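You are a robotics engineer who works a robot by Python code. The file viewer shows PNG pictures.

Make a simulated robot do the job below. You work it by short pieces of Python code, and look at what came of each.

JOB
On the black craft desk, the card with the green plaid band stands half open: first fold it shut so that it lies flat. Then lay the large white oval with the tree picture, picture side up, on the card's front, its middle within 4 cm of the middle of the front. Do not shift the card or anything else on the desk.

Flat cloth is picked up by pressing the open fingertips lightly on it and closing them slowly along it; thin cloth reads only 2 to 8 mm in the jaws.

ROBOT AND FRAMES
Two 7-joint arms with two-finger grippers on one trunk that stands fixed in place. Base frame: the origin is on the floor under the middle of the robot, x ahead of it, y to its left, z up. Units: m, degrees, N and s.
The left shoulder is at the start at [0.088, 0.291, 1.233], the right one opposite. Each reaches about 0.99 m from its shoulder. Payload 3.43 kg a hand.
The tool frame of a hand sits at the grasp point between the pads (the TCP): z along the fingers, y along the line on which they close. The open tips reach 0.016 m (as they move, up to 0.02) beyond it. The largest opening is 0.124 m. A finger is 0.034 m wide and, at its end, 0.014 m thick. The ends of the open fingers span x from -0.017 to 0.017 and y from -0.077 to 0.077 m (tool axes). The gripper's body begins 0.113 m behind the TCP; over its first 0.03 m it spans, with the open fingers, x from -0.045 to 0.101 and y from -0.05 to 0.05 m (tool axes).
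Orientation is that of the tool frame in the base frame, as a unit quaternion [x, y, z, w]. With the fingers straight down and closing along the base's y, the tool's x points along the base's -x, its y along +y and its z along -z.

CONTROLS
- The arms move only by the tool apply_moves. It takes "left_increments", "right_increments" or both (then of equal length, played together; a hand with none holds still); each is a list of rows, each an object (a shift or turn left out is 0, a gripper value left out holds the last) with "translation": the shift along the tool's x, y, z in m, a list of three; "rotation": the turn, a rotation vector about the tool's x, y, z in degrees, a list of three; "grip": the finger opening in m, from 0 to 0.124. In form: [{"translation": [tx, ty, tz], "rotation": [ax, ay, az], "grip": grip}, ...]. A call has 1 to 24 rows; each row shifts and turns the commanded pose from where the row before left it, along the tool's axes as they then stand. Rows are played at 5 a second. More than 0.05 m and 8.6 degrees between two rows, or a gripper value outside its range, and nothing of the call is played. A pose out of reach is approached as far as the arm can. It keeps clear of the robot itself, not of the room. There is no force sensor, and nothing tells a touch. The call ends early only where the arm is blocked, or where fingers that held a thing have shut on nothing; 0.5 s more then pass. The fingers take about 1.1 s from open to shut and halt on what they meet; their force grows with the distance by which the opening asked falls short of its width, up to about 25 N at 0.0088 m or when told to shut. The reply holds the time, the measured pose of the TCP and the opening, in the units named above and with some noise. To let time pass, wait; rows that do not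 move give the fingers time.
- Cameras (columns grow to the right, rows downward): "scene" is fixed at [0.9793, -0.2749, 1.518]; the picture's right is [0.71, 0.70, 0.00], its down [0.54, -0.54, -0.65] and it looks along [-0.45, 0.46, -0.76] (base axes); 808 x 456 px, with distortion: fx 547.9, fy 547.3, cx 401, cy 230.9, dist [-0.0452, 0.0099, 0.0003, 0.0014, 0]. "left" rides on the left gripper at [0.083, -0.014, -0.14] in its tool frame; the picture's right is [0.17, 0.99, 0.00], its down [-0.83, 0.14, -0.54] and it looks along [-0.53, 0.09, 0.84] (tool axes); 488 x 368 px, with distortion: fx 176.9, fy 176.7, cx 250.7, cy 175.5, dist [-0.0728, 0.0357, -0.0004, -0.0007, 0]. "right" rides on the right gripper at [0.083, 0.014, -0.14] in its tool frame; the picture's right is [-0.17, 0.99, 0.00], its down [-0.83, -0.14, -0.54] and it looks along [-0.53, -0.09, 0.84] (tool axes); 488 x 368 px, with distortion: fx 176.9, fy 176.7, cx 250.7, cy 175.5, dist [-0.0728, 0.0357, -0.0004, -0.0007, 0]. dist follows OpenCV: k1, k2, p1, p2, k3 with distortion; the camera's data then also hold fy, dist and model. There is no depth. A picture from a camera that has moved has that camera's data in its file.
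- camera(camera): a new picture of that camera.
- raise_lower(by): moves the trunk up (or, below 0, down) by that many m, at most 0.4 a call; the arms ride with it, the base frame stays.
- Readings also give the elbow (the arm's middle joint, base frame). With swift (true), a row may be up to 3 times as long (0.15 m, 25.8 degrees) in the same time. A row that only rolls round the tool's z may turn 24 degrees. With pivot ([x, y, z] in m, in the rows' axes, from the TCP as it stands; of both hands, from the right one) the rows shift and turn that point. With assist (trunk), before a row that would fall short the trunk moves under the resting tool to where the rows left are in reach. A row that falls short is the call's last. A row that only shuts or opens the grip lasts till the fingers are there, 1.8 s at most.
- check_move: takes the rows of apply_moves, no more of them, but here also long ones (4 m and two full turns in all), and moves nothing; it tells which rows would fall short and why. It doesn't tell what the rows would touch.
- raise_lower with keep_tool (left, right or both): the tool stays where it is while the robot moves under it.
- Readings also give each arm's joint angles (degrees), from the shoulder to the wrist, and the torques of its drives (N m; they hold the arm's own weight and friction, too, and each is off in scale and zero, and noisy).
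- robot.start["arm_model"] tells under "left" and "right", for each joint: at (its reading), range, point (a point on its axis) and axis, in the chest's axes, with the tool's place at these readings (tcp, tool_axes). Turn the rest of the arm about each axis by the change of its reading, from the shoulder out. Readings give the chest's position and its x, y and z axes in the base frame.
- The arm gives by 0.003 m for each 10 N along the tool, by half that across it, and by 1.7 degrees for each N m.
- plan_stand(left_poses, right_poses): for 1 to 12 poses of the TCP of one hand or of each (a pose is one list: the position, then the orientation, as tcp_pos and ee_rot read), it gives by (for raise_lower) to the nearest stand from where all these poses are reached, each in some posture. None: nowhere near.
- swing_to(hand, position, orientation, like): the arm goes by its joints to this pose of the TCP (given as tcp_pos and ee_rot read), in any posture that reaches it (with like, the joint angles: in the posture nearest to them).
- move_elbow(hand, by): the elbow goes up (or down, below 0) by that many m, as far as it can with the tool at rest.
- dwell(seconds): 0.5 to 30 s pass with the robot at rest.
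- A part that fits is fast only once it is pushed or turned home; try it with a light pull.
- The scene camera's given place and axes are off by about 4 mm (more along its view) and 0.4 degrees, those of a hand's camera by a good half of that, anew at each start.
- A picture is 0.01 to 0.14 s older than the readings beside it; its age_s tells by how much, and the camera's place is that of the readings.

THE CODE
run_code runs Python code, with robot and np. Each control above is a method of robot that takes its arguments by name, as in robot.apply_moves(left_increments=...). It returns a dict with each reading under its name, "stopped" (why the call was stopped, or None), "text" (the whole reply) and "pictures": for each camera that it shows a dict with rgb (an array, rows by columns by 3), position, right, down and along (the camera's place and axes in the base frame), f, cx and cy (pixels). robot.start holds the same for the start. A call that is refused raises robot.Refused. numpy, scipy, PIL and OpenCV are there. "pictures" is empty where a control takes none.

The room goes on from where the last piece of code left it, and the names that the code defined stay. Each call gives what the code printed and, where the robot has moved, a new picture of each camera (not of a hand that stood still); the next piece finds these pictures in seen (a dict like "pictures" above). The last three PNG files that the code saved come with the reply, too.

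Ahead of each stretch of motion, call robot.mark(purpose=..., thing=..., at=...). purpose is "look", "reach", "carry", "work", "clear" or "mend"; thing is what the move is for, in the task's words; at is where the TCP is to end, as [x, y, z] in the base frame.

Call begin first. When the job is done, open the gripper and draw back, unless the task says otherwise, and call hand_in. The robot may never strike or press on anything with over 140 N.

Request:
begin()

```text
The code runs in /workdir/runs/start0.
t: 0.0
left_tcp_pos: [0.5957, 0.3875, 1.0478]
left_ee_rot: [0.0, 1.0, -0.001, 0.0]
left_width: 0.1239
left_joint angles: [154.1, 42.5, -118.6, 92.6, -83.6, 23.1, 135.3]
left_joint torques: [34.26, -6.91, 6.41, -0.92, -0.04, 0.12, 0.1]
left_elbow: [0.3514, 0.5283, 1.3841]
right_tcp_pos: [0.504, -0.0907, 1.0576]
right_ee_rot: [0.0, 1.0, 0.0, 0.0]
right_width: 0.1238
right_joint angles: [165.2, 10.4, -121.7, 109.5, -54.5, 33.3, -172.5]
right_joint torques: [21.66, 3.7, 6.76, -5.15, 0.01, 0.14, 0.0]
right_elbow: [0.3777, -0.3321, 1.4865]
trunk travel left (down, up): [-0.388, 0.203]
chest position: [0.0708, -0.0013, 1.2432]
chest axes: [[0.8528, 0.0, -0.5222], [0.0, 1.0, 0.0], [0.5222, 0.0, 0.8528]]
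at 0 s; pictures: scene, right, left
```

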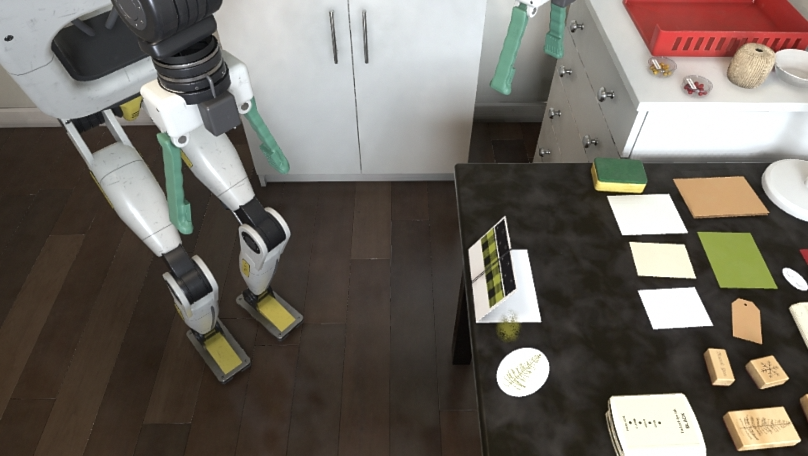

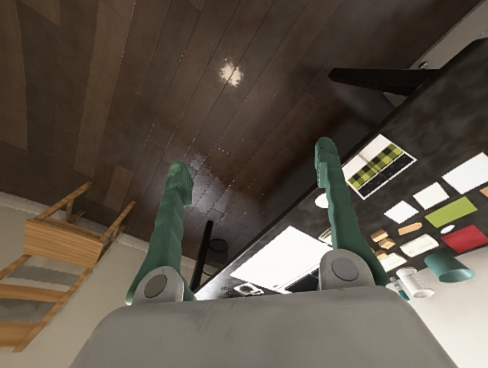

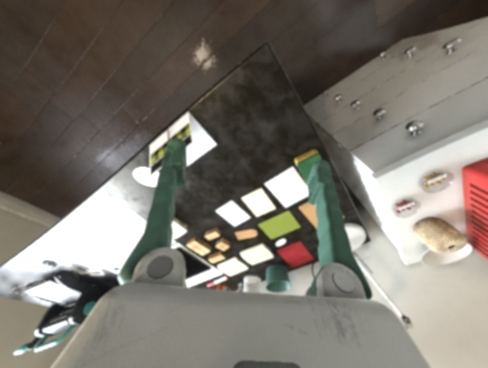

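```python
import numpy as np, cv2
from PIL import Image
S=robot.start
print(S.keys())
for k,p in S['pictures'].items():
    print(k,{a:(b if a!='rgb' else b.shape) for a,b in p.items()})
print(S['arm_model'])
def crop(p,box,s,name):
    im=Image.fromarray(p['rgb'] if isinstance(p,dict) else p).crop(box)
    im=im.resize((im.width*s,im.height*s),Image.BICUBIC); im.save(name)
P0=S['pictures']
crop(P0['scene'],(440,190,600,410),5,'a.png')
crop(P0['right'],(300,110,440,230),7,'b.png')
crop(P0['left'],(110,90,250,210),7,'c.png')
```

```text
dict_keys(['stopped', 'text', 't', 'left_tcp_pos', 'left_ee_rot', 'left_width', 'left_joint angles', 'left_joint torques', 'left_elbow', 'right_tcp_pos', 'right_ee_rot', 'right_width', 'right_joint angles', 'right_joint torques', 'right_elbow', 'trunk travel left (down, up)', 'chest position', 'chest axes', 'pictures', 'arm_model'])
scene {'position': array([ 0.9793, -0.2749,  1.518 ]), 'right': array([0.7099, 0.7043, 0.    ]), 'down': array([ 0.538 , -0.5423, -0.6453]), 'along': array([-0.4545,  0.4581, -0.7639]), 'f': 547.9, 'cx': 401.0, 'cy': 230.9, 'fy': 547.3, 'dist': array([-0.0452,  0.0099,  0.0003,  0.0014,  0.    ]), 'model': 'radial', 'age_s': 0.13, 'rgb': (456, 808, 3)}
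right {'position': array([ 0.4215, -0.0768,  1.1958]), 'right': array([ 1.654e-01,  9.863e-01, -8.000e-04]), 'down': array([ 0.8302, -0.1388,  0.5399]), 'along': array([ 0.5323, -0.0899, -0.8418]), 'f': 176.9, 'cx': 250.7, 'cy': 175.5, 'fy': 176.7, 'dist': array([-0.0728,  0.0357, -0.0004, -0.0007,  0.    ]), 'model': 'radial', 'age_s': 0.111, 'rgb': (368, 488, 3)}
left {'position': array([0.5109, 0.3733, 1.1898]), 'right': array([-1.667e-01,  9.860e-01, -9.000e-04]), 'down': array([0.8297, 0.1409, 0.54  ]), 'along': array([ 0.5326,  0.0894, -0.8416]), 'f': 176.9, 'cx': 250.7, 'cy': 175.5, 'fy': 176.7, 'dist': array([-0.0728,  0.0357, -0.0004, -0.0007,  0.    ]), 'model': 'radial', 'age_s': 0.112, 'rgb': (368, 488, 3)}
{'left': {'at': [154.07, 42.54, -118.64, 92.56, -83.65, 23.13, 135.34], 'range': [[-66.0, 170.0], [-23.0, 147.0], [-147.0, 147.0], [2.0, 144.0], [-84.0, 84.0], [-115.0, 115.0], [-172.0, 172.0]], 'point': [[0.02, 0.216, 0.0], [0.02, 0.291, 0.0], [0.0572, 0.369, 0.0765], [0.1662, 0.5304, 0.2654], [0.3632, 0.3653, 0.3679], [0.4209, 0.3874, 0.3167], [0.4496, 0.3874, 0.2697]], 'axis': [[0.0, -1.0, 0.0], [-0.8993, 0.0, 0.4373], [-0.3222, -0.6762, -0.6626], [0.6475, 0.3532, -0.6753], [-0.3528, -0.6466, -0.6764], [-0.5997, 0.7111, -0.367], [-0.5219, 0.0, 0.853]], 'slides': [False, False, False, False, False, False, False], 'tcp': [0.5487, 0.3874, 0.1077], 'tool_axes': [[-0.853, -0.0004, -0.5219], [-0.0003, 1.0, -0.0002], [0.5219, 0.0, -0.853]]}, 'right': {'at': [165.21, 10.39, -121.7, 109.52, -54.52, 33.29, -172.46], 'range': [[-66.0, 170.0], [-23.0, 147.0], [-147.0, 147.0], [2.0, 144.0], [-84.0, 84.0], [-115.0, 115.0], [-172.0, 172.0]], 'point': [[0.02, -0.2161, 0.0], [0.02, -0.291, 0.0], [0.049, -0.3118, 0.1098], [0.1342, -0.3335, 0.3664], [0.2664, -0.0965, 0.3117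], [0.3387, -0.0908, 0.2773], [0.3675, -0.0908, 0.2304]], 'axis': [[0.0, -1.0, 0.0], [0.9669, 0.0, -0.2552], [0.251, -0.1803, 0.951], [-0.7984, 0.5169, 0.3088], [0.4195, 0.1097, 0.9011], [-0.1118, 0.9914, -0.0686], [0.5228, 0.0, -0.8524]], 'slides': [False, False, False, False, False, False, False], 'tcp': [0.4668, -0.0908, 0.0685], 'tool_axes': [[-0.8524, 0.0001, -0.5228], [0.0001, 1.0, 0.0], [0.5228, 0.0, -0.8524]]}}
at 0 s; pictures: a.png, b.png, c.png
```

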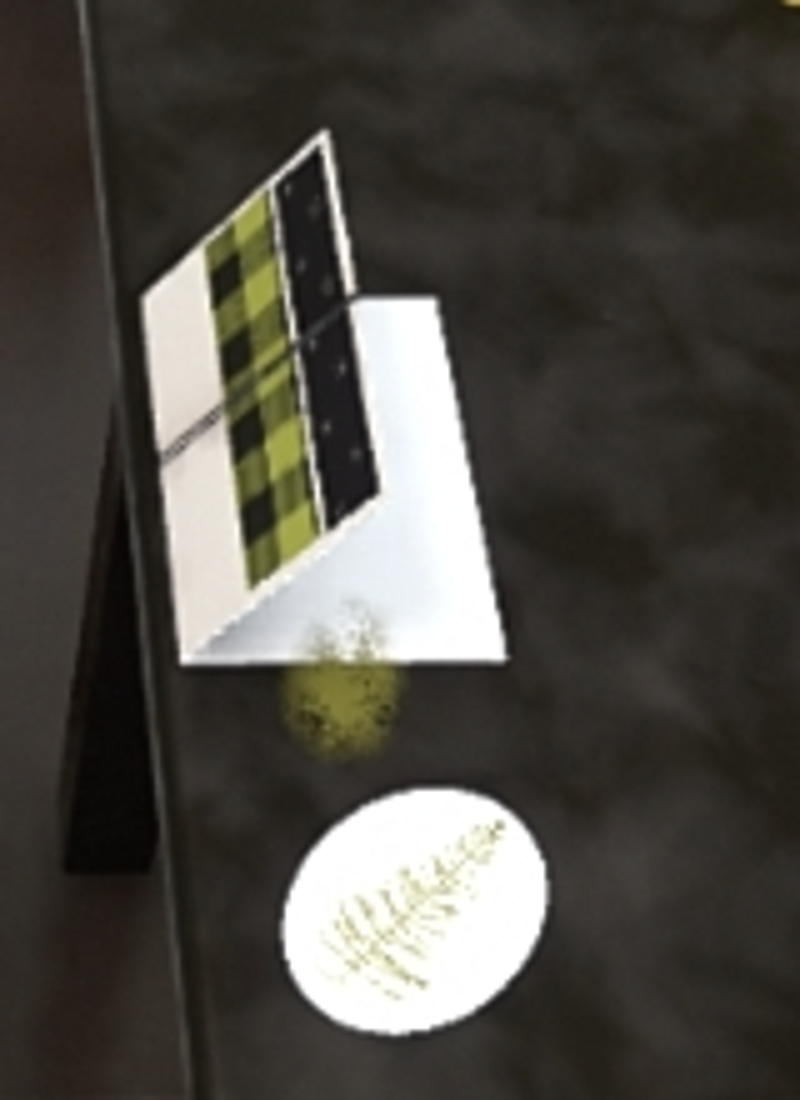

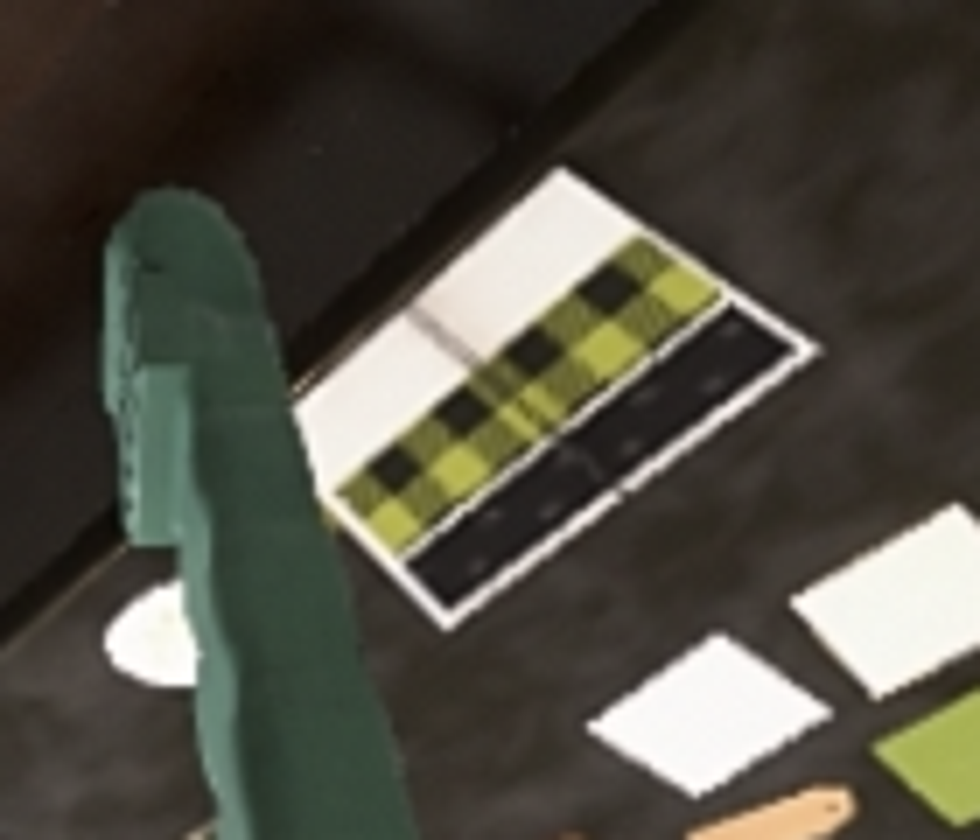

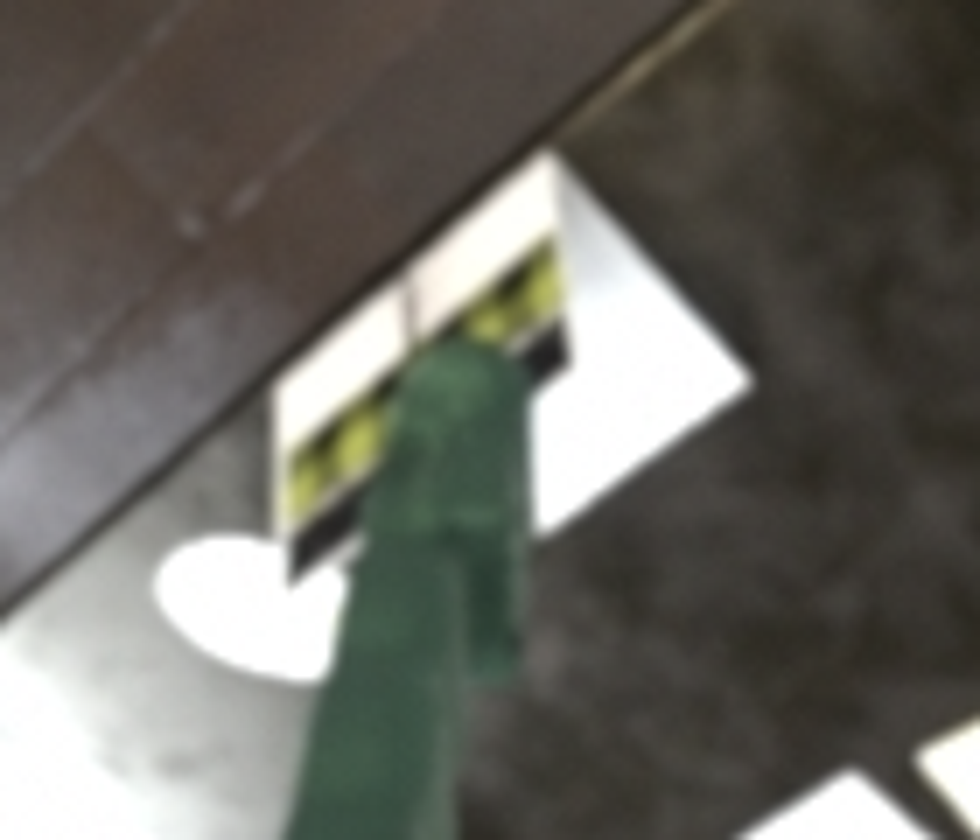

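```python
from scipy.spatial.transform import Rotation as Rot
def Kof(p): return np.array([[p['f'],0,p['cx']],[0,p['fy'],p['cy']],[0,0,1.]])
def Rof(p): return np.stack([p['right'],p['down'],p['along']],1)
def ray(p,uv):
    n=cv2.undistortPointsIter(np.array([[uv]],float),Kof(p),np.array(p['dist']),None,None,(3,100,1e-9))[0,0]
    d=Rof(p)@np.array([n[0],n[1],1]); return np.array(p['position']),d/np.linalg.norm(d)
def onz(p,uv,z):
    o,d=ray(p,uv); return o+d*(z-o[2])/d[2]
def proj(p,X):
    X=np.atleast_2d(np.array(X,float)); c=(X-p['position'])@Rof(p)
    return cv2.projectPoints(c,np.zeros(3),np.zeros(3),Kof(p),np.array(p['dist']))[0][:,0]
def tri(obs):
    A=np.zeros((3,3));b=np.zeros(3)
    for p,uv in obs:
        o,d=ray(p,uv);M=np.eye(3)-np.outer(d,d);A+=M;b+=M@o
    X=np.linalg.solve(A,b)
    return X,[np.round(proj(p,X)[0]-uv,1) for p,uv in obs]
sc=lambda x,y:(440+(x+.5)/5-.5,190+(y+.5)/5-.5)
rc=lambda x,y:(300+(x+.5)/7-.5,110+(y+.5)/7-.5)
lc=lambda x,y:(110+(x+.5)/7-.5,90+(y+.5)/7-.5)
s,r,l=P0['scene'],P0['right'],P0['left']
np.set_printoptions(precision=4,suppress=True,linewidth=150)
print('hingeFar',tri([(s,sc(140,298)),(r,rc(560,166)),(l,lc(549,148))]))
print('hingeNear',tri([(s,sc(181,665)),(l,lc(274,385))]))
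print('topFar',tri([(s,sc(326,127)),(r,rc(823,349)),(l,lc(574,365))]))
print('topNear',tri([(s,sc(384,493)),(r,rc(447,632)),(l,lc(291,590))]))
print('baseFar',tri([(s,sc(437,297)),(l,lc(755,382))]))
print('deskcorner',tri([(s,(455,164)),(l,(268,42))]))
print('paper',tri([(s,(638.5,290)),(r,rc(718,632))]),tri([(s,(653,329)),(r,rc(585,727))]))
Image.fromarray(s['rgb']).resize((1616,912),Image.BICUBIC).save('a.png')
Image.fromarray(r['rgb']).resize((1464,1104),Image.BICUBIC).save('b.png')
Image.fromarray(l['rgb']).resize((1464,1104),Image.BICUBIC).save('c.png')
```

```text
hingeFar (array([0.6323, 0.2402, 0.7456]), [array([-1.8, -0.3]), array([-0.2,  0.8]), array([1. , 0.4])])
hingeNear (array([0.7409, 0.1319, 0.7482]), [array([-2.1, -0.2]), array([0.8, 1. ])])
topFar (array([0.6702, 0.2765, 0.8396]), [array([-2.3, -0.6]), array([-0.9,  1.2]), array([1.6, 0.5])])
topNear (array([0.7743, 0.1741, 0.8366]), [array([-1.4,  0. ]), array([-0.1, -0.8]), array([0.3, 1.5])])
baseFar (array([0.7095, 0.3165, 0.7454]), [array([-0.9,  0.1]), array([0.3, 0.5])])
deskcorner (array([0.4646, 0.4024, 0.7364]), [array([-0.4, -0.1]), array([0.2, 0.5])])
paper (array([0.899 , 0.3833, 0.739 ]), [array([-0.4,  0.7]), array([0.5, 0.1])]) (array([0.9547, 0.3302, 0.7405]), [array([-0.3,  0.5]), array([0.3, 0.1])])
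at 0 s; pictures: a.png, b.png, c.png
```

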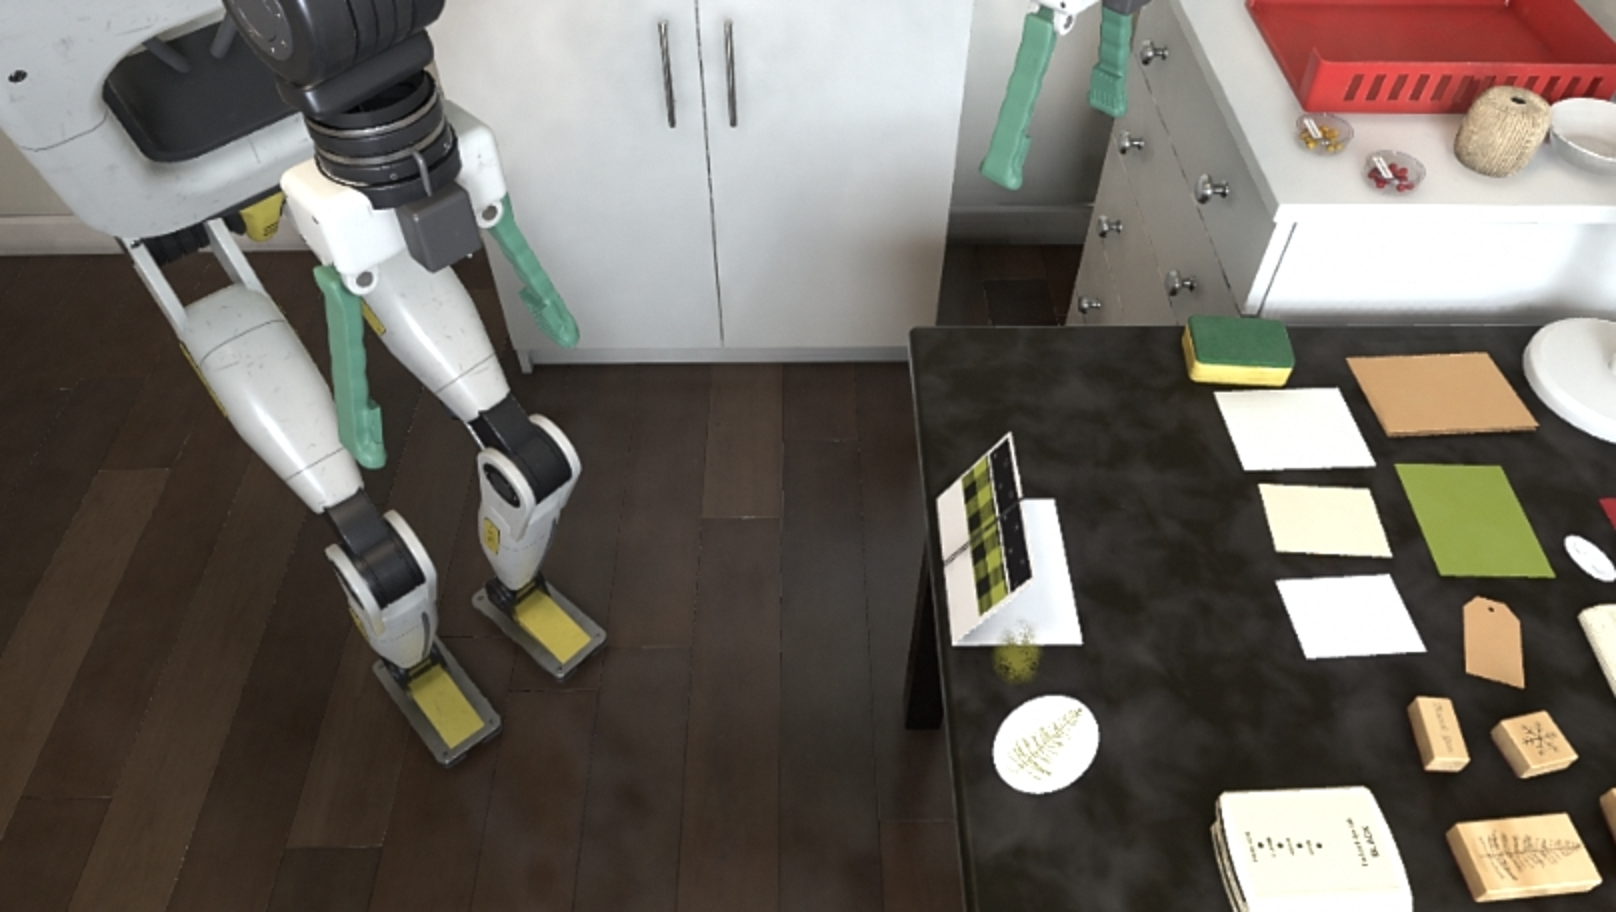

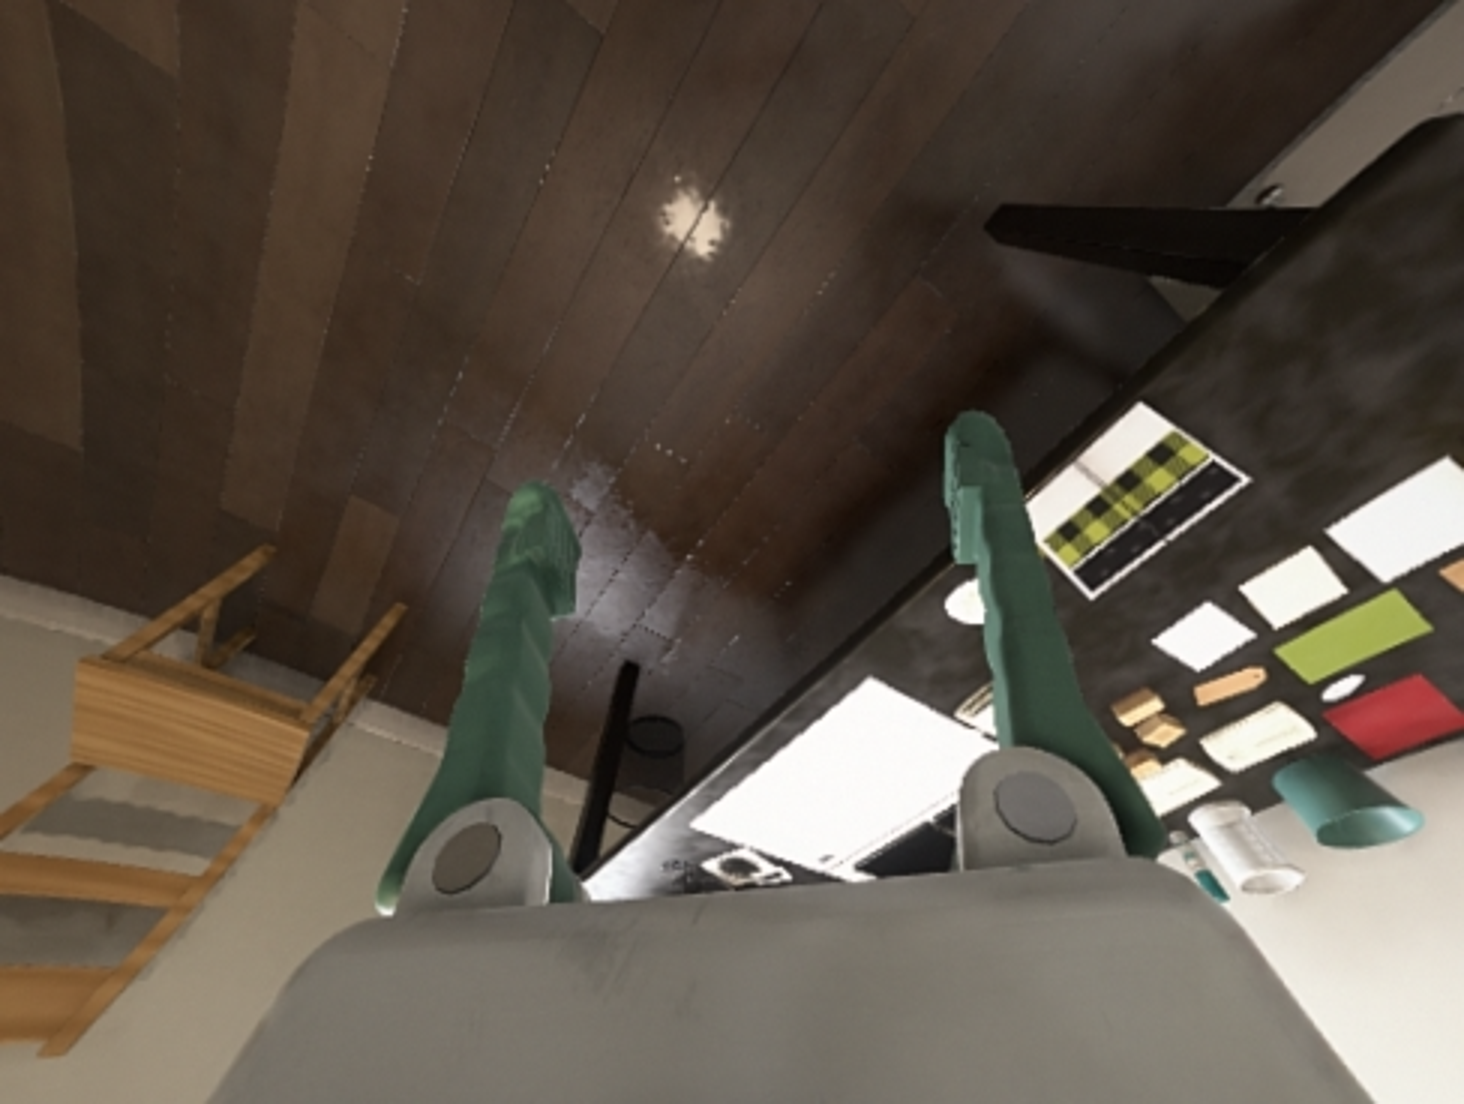

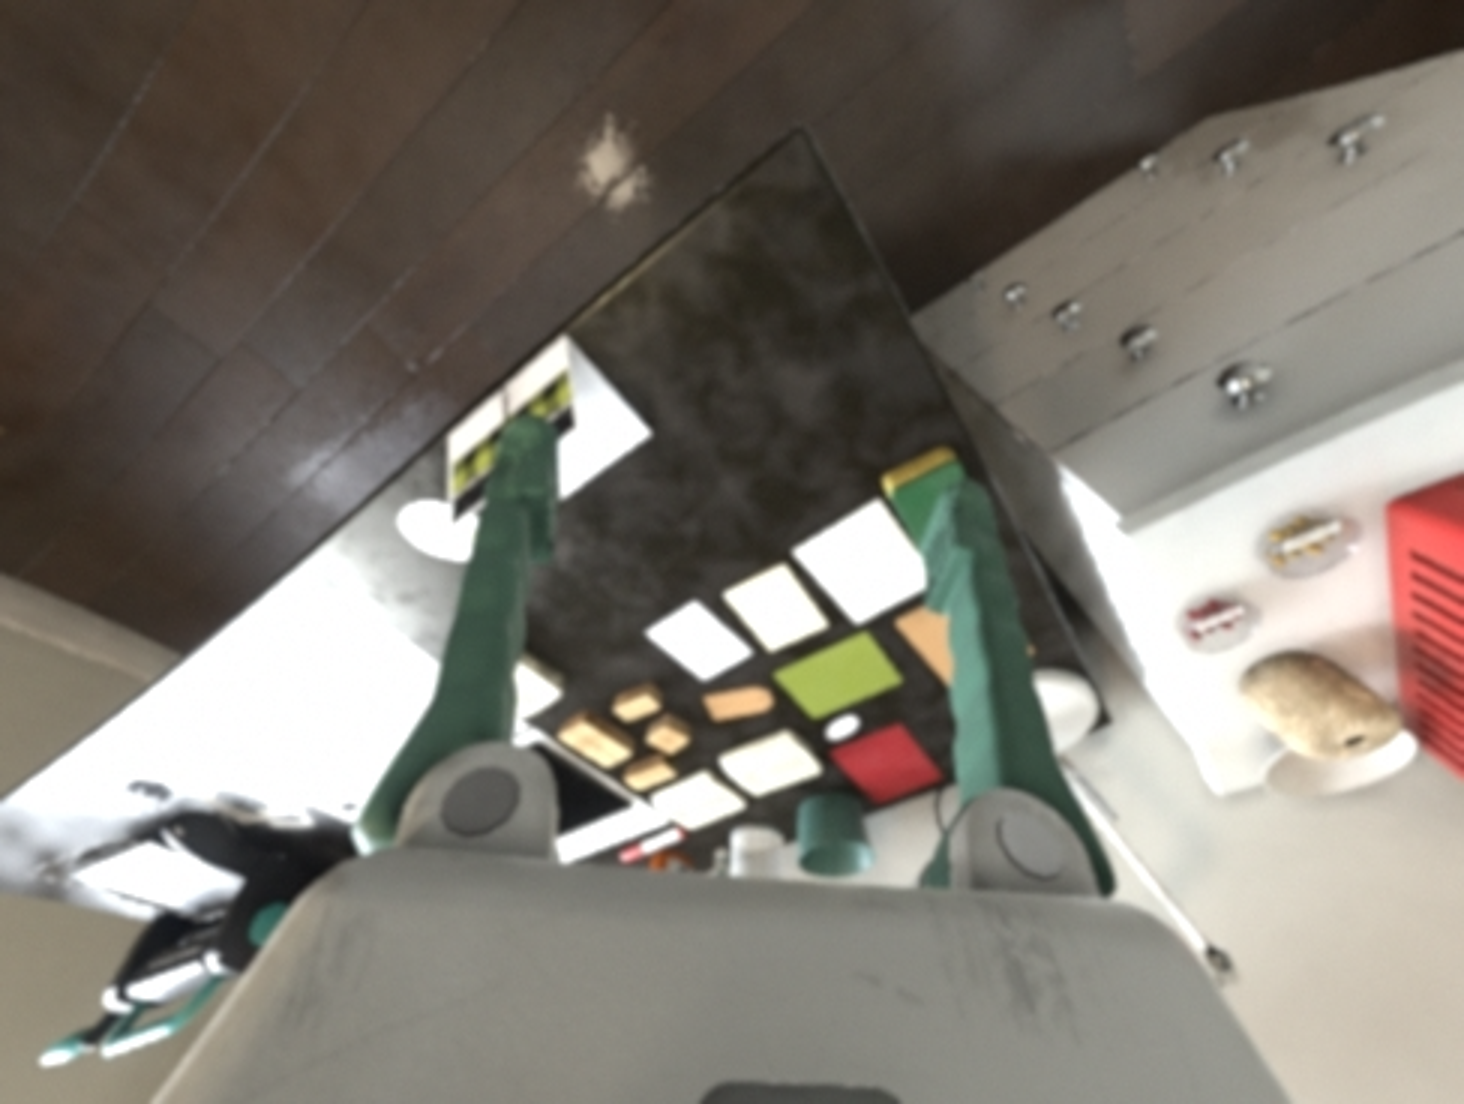

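```python
def avg(cam,n=6):
    ps=[robot.camera(camera=cam)['pictures'][cam] for i in range(n)]
    p=dict(ps[-1]); p['rgb']=np.clip(np.mean([q['rgb'].astype(float) for q in ps],0)+.5,0,255).astype(np.uint8)
    for k in ('position','right','down','along'): p[k]=np.mean([q[k] for q in ps],0)
    return p
s0,r0,l0=avg('scene'),avg('right'),avg('left')
crop(s0,(130,50,310,250),5,'a.png')
crop(s0,(475,0,585,105),9,'b.png')
crop(s0,(465,295,565,410),9,'c.png')
print(r0['position'],l0['position'])
```

```text
[ 0.4215 -0.0768  1.1958] [0.5109 0.3733 1.1898]
at 0 s; pictures: a.png, b.png, c.png
```

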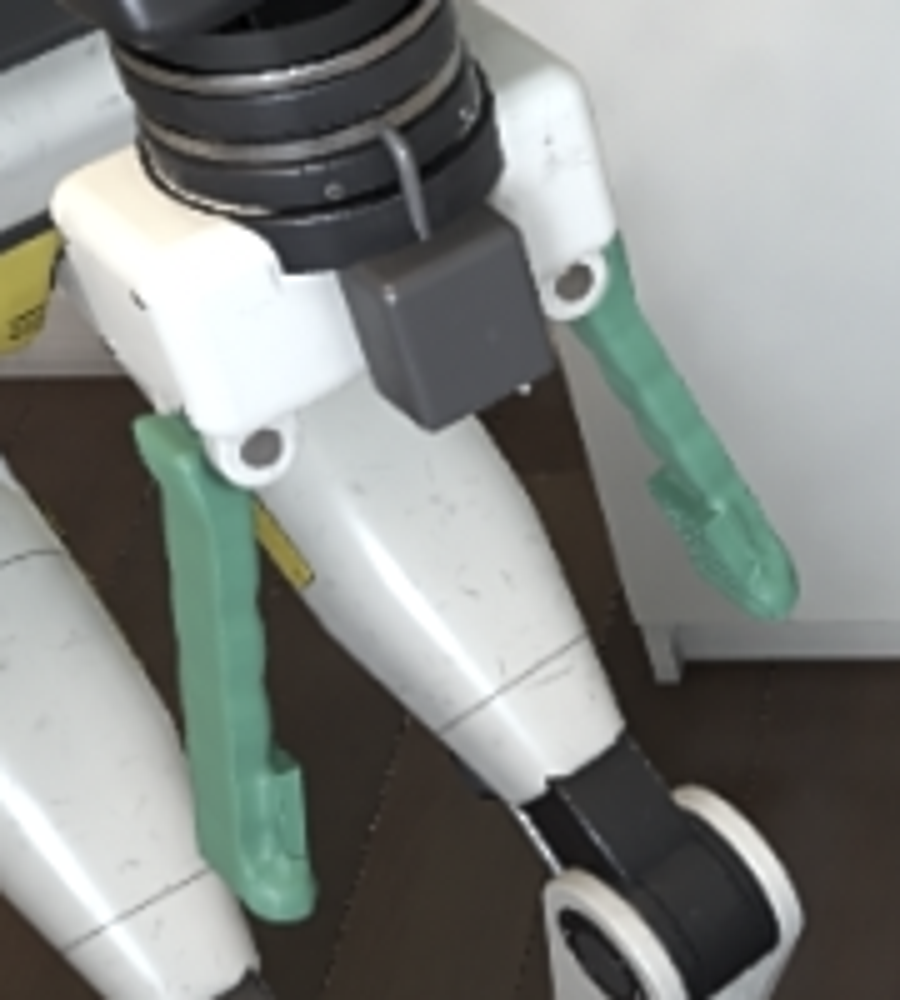

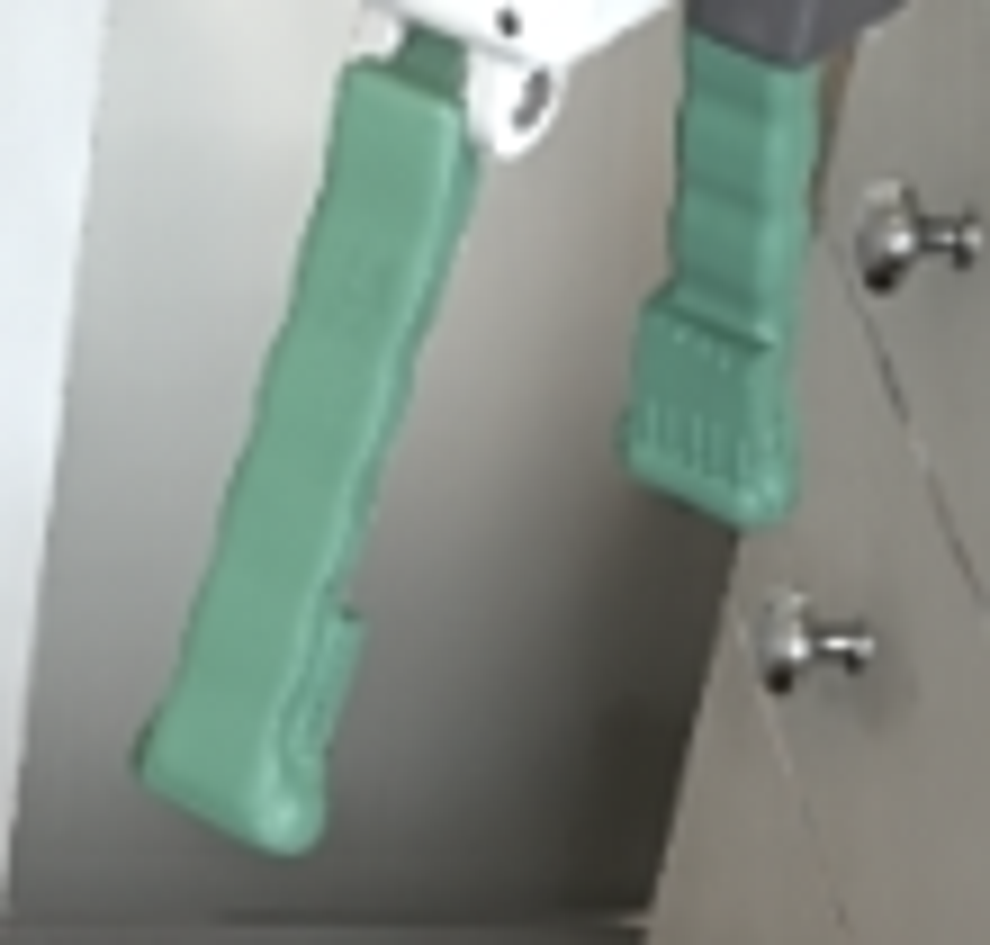

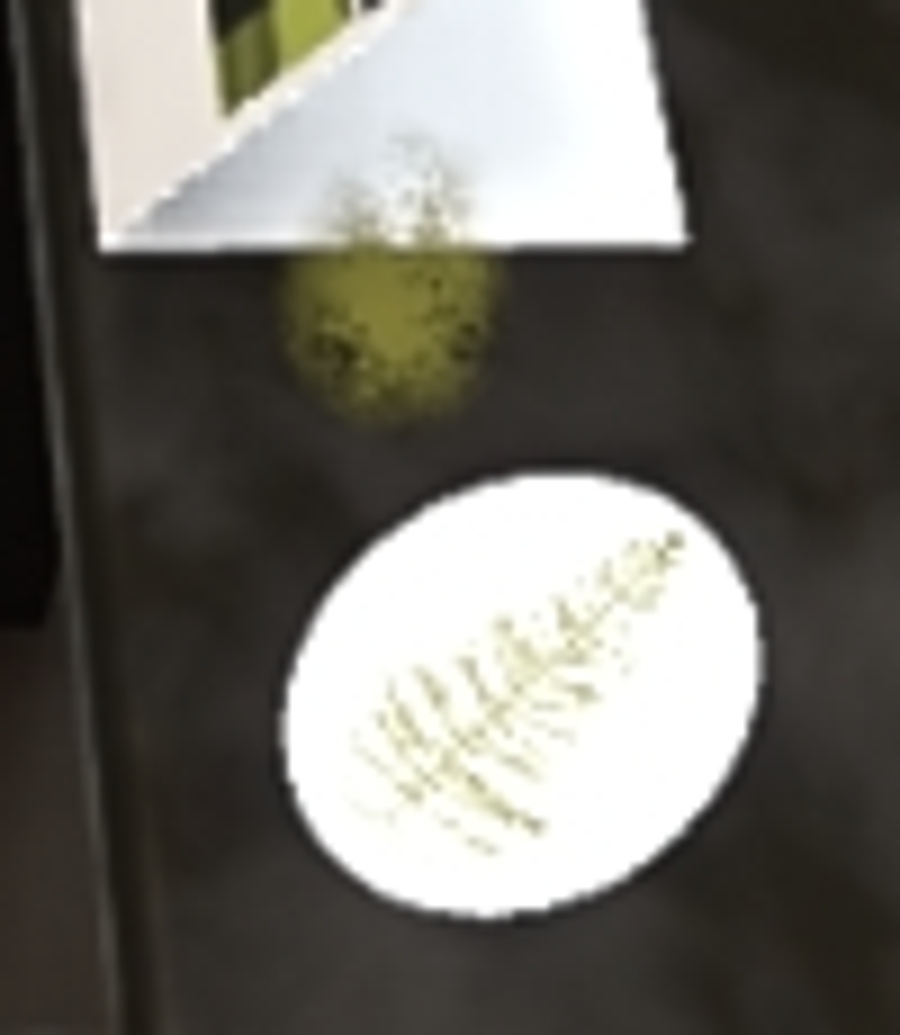

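```python
crop(s0,(590,150,808,345),5,'a.png')
crop(r0,(360,140,488,270),8,'b.png')
crop(l0,(200,140,340,280),8,'c.png')
for z in (0.74,0.745):
    print(z,[onz(s0,uv,z) for uv in [sc(140,298),sc(181,665),sc(510,661),sc(437,297)]])
    print([onz(s0,uv,z) for uv in [sc(80,0),sc(193,1090)]])
    g=cv2.cvtColor(s0['rgb'],cv2.COLOR_RGB2GRAY)
    m=np.zeros_like(g);m[343:402,490:556]=g[343:402,490:556]>140
    c=max(cv2.findContours(m,cv2.RETR_EXTERNAL,cv2.CHAIN_APPROX_NONE)[0],key=len)[:,0]
    pts=np.array([onz(s0,q,z)[:2] for q in c]); print(cv2.fitEllipse((pts*1000).astype(np.float32)))
```

```text
0.74 [array([0.6324, 0.2457, 0.74  ]), array([0.741 , 0.1384, 0.74  ]), array([0.8167, 0.2152, 0.74  ]), array([0.7086, 0.3219, 0.74  ])]
[array([0.5177, 0.3444, 0.74  ]), array([0.8358, 0.0303, 0.74  ])]
((847.0775146484375, 122.98623657226562), (68.30106353759766, 92.39244079589844), 176.56219482421875)
0.745 [array([0.6347, 0.2423, 0.745 ]), array([0.7425, 0.1358, 0.745 ]), array([0.8177, 0.2121, 0.745 ]), array([0.7104, 0.318 , 0.745 ])]
[array([0.5206, 0.3404, 0.745 ]), array([0.8367, 0.0283, 0.745 ])]
((847.92724609375, 120.42912292480469), (67.86210632324219, 91.79865264892578), 176.56219482421875)
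at 0 s; pictures: a.png, b.png, c.png
```

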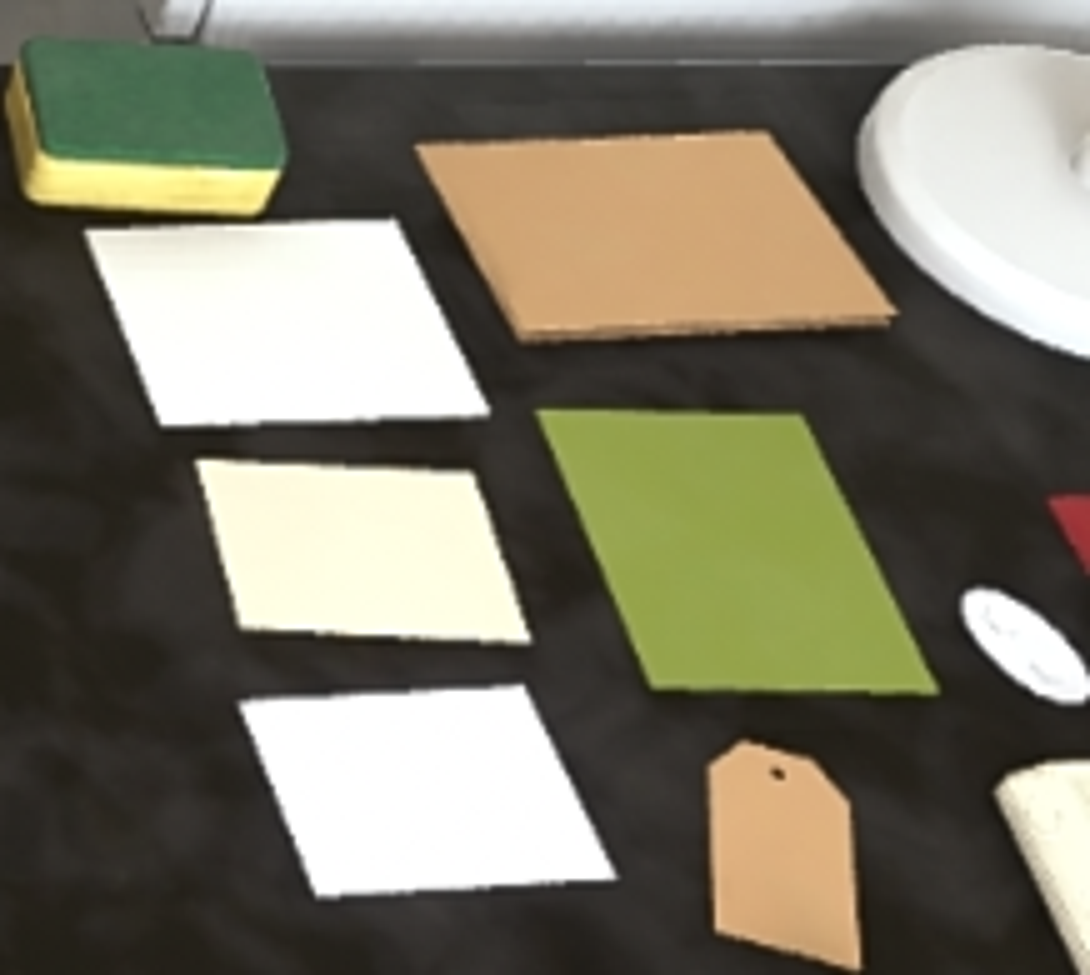

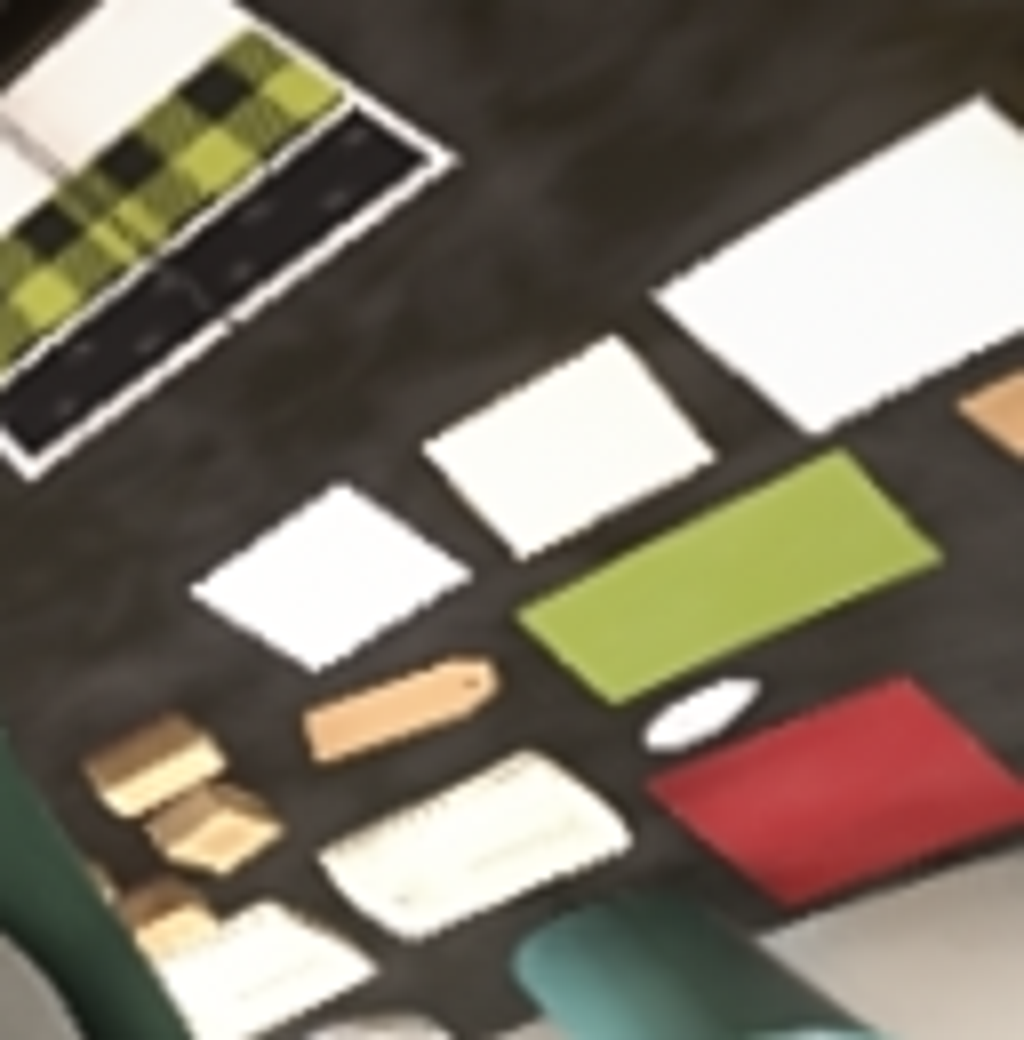

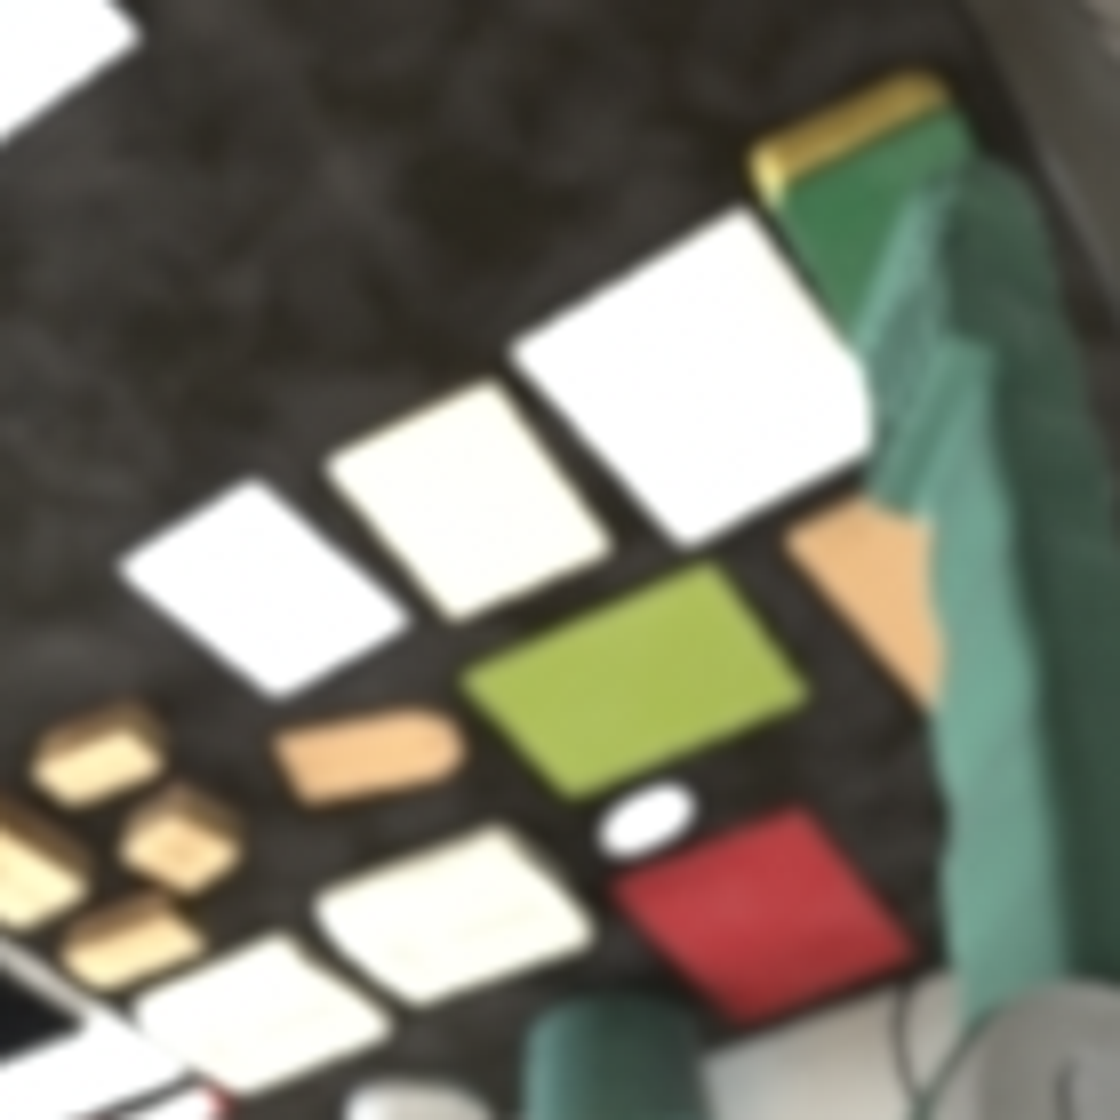

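```python
from scipy.optimize import least_squares
def cf(x0,y0,s): return lambda x,y:(x0+(x+.5)/s-.5,y0+(y+.5)/s-.5)
A,B,C=cf(590,150,5),cf(360,140,8),cf(200,140,8)
# features: name -> (flat?, [(cam, pic, uv)])
F={}
def add(n,flat,*obs): F.setdefault(n,[flat,[]])[1].extend(obs)
def add3(n,a,b,c,flat=True):
    o=[]
    if a:o.append(('scene',s0,A(*a)))
    if b:o.append(('right',r0,B(*b)))
    if c:o.append(('left',l0,C(*c)))
    add(n,flat,*o)
add3('w1a',(84,230),(981,93),(742,203));add3('w1b',(161,428),(650,295),(506,350));add3('w1c',(491,415),(815,438),(687,553))
add3('cra',(195,459),(615,333),(489,376));add3('crb',(240,629),(420,447),(322,463));add3('crc',(532,644),(521,561),(455,626));add3('crd',(472,471),(718,459),(616,549))
add3('w2a',(238,702),(341,481),(253,475));add3('w2b',(316,898),(189,591),(115,568));add3('w2c',(618,878),(315,673),(276,701));add3('w2d',(524,684),(474,575),(414,622))
add3('ga',(536,409),(840,447),(711,560));add3('gb',(651,689),(515,613),(458,681));add3('gc',(940,694),(615,706),(568,802));add3('gd',(802,414),(945,558),(812,694))
add('hF',True,('scene',s0,sc(140,298)),('right',r0,rc(560,166)),('left',l0,lc(549,148)))
add('hN',True,('scene',s0,sc(181,665)),('left',l0,lc(274,385)))
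add('bF',True,('scene',s0,sc(437,297)),('left',l0,lc(755,382)))
add('tF',False,('scene',s0,sc(326,127)),('right',r0,rc(823,349)),('left',l0,lc(574,365)))
add('tN',False,('scene',s0,sc(384,493)),('right',r0,rc(447,632)),('left',l0,lc(291,590)))
cams=['scene','right','left']
def corr(p,e):
    q=dict(p);R=Rof(p);q['position']=np.array(p['position'])+R@e[:3];R=R@Rot.from_rotvec(e[3:]).as_matrix()
    q['right'],q['down'],q['along']=R.T;return q
def BA():
    names=list(F)
    X0=[tri([(p,uv) for c,p,uv in F[n][1]])[0] for n in names]
    x0=np.r_[np.zeros(18),0.742,np.ravel(X0)]
    sig=np.r_[[.003,.003,.005],[np.radians(.3)]*3,([.0018]*3+[np.radians(.2)]*3)*2]
    def res(x):
        out=[x[:18]/sig]
        for i,n in enumerate(names):
            X=x[19+3*i:22+3*i]
            if F[n][0]: out.append([(X[2]-x[18])/.0007])
            for c,p,uv in F[n][1]:
                j=cams.index(c);out.append((proj(corr(p,x[6*j:6*j+6]),X)[0]-uv)/.4)
        return np.concatenate(out)
    o=least_squares(res,x0,x_scale=.001)
    cov=np.linalg.inv(o.jac.T@o.jac)
    print('rms',np.sqrt(np.mean(o.fun**2)),'z',o.x[18],'+-',np.sqrt(cov[18,18]))
    E={c:o.x[6*j:6*j+6] for j,c in enumerate(cams)}
    for c in cams: print(c,E[c][:3]*1000,np.degrees(E[c][3:]))
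    return E,o.x[18],{n:o.x[19+3*i:22+3*i] for i,n in enumerate(names)}
E,ZD,X=BA()
for n in ('hF','hN','bF','tF','tN'):print(n,X[n])
```

```text
rms 0.789213833304023 z 0.7508812160958207 +- 0.0029503783474525997
scene [-0.98   -1.2005 -0.408 ] [ 0.2053 -0.3639  0.0458]
right [-0.1619 -0.7539  0.7566] [-0.0393  0.1513  0.2023]
left [ 0.0404  1.0021 -0.2177] [ 0.2745 -0.0488 -0.138 ]
hF [0.6287 0.2381 0.751 ]
hN [0.7362 0.1313 0.7511]
bF [0.7038 0.3141 0.7506]
tF [0.6667 0.2745 0.844 ]
tN [0.7697 0.1731 0.8398]
at 0 s; pictures: none, as the robot has not moved
```

```python
def geom():
    global U,V,H0,sC
    sC=corr(s0,E['scene'])
    U=X['hN']-X['hF'];U[2]=0;U/=np.linalg.norm(U);V=np.array([-U[1],U[0],0]);H0=(X['hN']+X['hF'])/2;H0[2]=0
geom()
UP=np.array([0,0,1.])
def W(u,v,z): return H0+u*U+v*V+z*UP
def D(p): p=np.array(p)-H0; return np.array([p@U,p@V,p[2]])
def ori(head,pitch):
    h=np.array([np.cos(np.radians(head)),np.sin(np.radians(head)),0]);a=np.radians(pitch)
    z=h*np.cos(a)-UP*np.sin(a);y=h*np.sin(a)+UP*np.cos(a)
    return Rot.from_matrix(np.stack([np.cross(y,z),y,z],1))
HV=np.degrees(np.arctan2(V[1],V[0]));print(U,V,H0,HV)
for n in ('hF','hN','bF','tF','tN'):print(n,D(X[n]))
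print('edge',[D(onz(sC,uv,ZD)) for uv in [sc(80,0),sc(193,1090)]])
pts=np.array([D(onz(sC,q,ZD))[:2] for q in c]); print(cv2.fitEllipse((pts*1000).astype(np.float32)))
def pose(p,R): return list(map(float,p))+list(map(float,R.as_quat()))
keys=[(W(0,0.0,0.88),ori(HV,55)),(W(0,0.07,0.77),ori(HV,55)),(W(0.16,0.055,0.77),ori(HV+41,55)),(W(0.16,0.0,0.77),ori(HV,55)),(W(0.16,-0.06,0.75),ori(HV,0)),(W(0.16,-0.025,0.75),ori(HV,0)),(W(0,-0.025,0.753),ori(HV,0))]
print(robot.plan_stand(right_poses=[pose(*k) for k in keys])['text'])
def rows_from(p,R,tg):
    rows=[]
    for t in tg:
        q,Q=t[0],t[1]
        row={'translation':list(map(float,R.inv().apply(q-p))),'rotation':list(map(float,np.degrees((R.inv()*Q).as_rotvec())))}
        if len(t)>2 and t[2] is not None: row['grip']=float(t[2])
        rows.append(row);p,R=q,Q
    return rows
cur=(np.array(S['right_tcp_pos']),Rot.from_quat(S['right_ee_rot']))
print(robot.check_move(right_increments=rows_from(*cur,keys))['text'])
for i in range(4):
    o=robot.camera(camera='right');print(o.get('right_joint torques'),o.get('right_tcp_pos'))
```

```text
[ 0.7097 -0.7045  0.    ] [0.7045 0.7097 0.    ] [0.6825 0.1847 0.    ] 45.20732570323427
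hF [-0.0757  0.      0.751 ]
hN [0.0757 0.     0.7511]
bF [-0.076   0.1068  0.7506]
tF [-0.0744  0.0527  0.844 ]
tN [0.07   0.0532 0.8398]
edge [array([-0.2258, -0.0116,  0.7509]), array([ 0.2175, -0.0091,  0.7509])]
((160.74349975585938, 63.5124626159668), (67.5585708618164, 91.19950103759766), 41.730770111083984)
by: None
right hand would fall short: row 1, 2, 3, 4, 6, 7 (row 1: the arm would meet the robot's body; short by 0.094 m and 14.0 degrees; another posture of the arm reaches the last pose; with assist the robot looks for a place from which the rows are in reach)
None None
None None
None None
None None
at 0 s; pictures: scene
```

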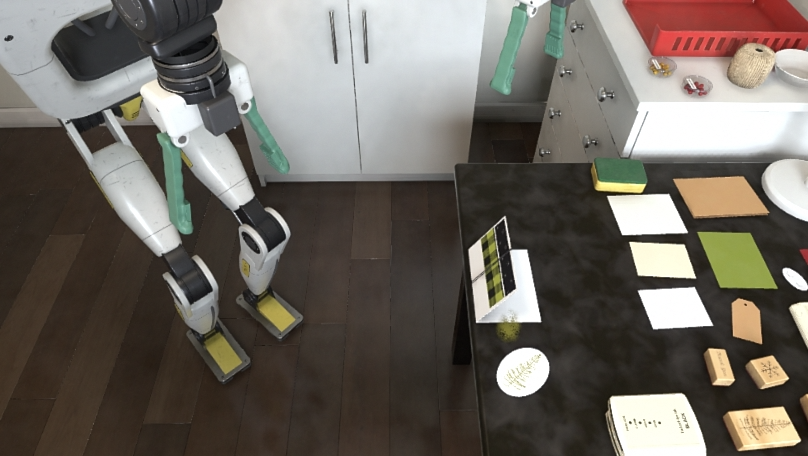

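```python
RZ=lambda a:Rot.from_euler('z',a,degrees=True)
def ps(hand,ks):
    return robot.plan_stand(**{hand+'_poses':[pose(*k[:2]) for k in ks]})['by']
import time
t0=time.time()
for hand in ('right','left'):
    for roll in (0,180):
        print(hand,roll,[ps(hand,[(k[0],k[1]*RZ(roll))]) for k in keys],time.time()-t0)
```

```text
right 0 [-0.2, None, None, -0.3, -0.2, -0.2, -0.2] 0.9770820140838623
right 180 [-0.2, None, None, -0.3, -0.2, -0.2, -0.2] 1.8383607864379883
left 0 [0.0, -0.1, None, -0.2, None, None, 0.0] 2.708832025527954
left 180 [0.0, -0.1, None, -0.2, None, None, 0.0] 3.5410802364349365
at 0 s; pictures: scene
```

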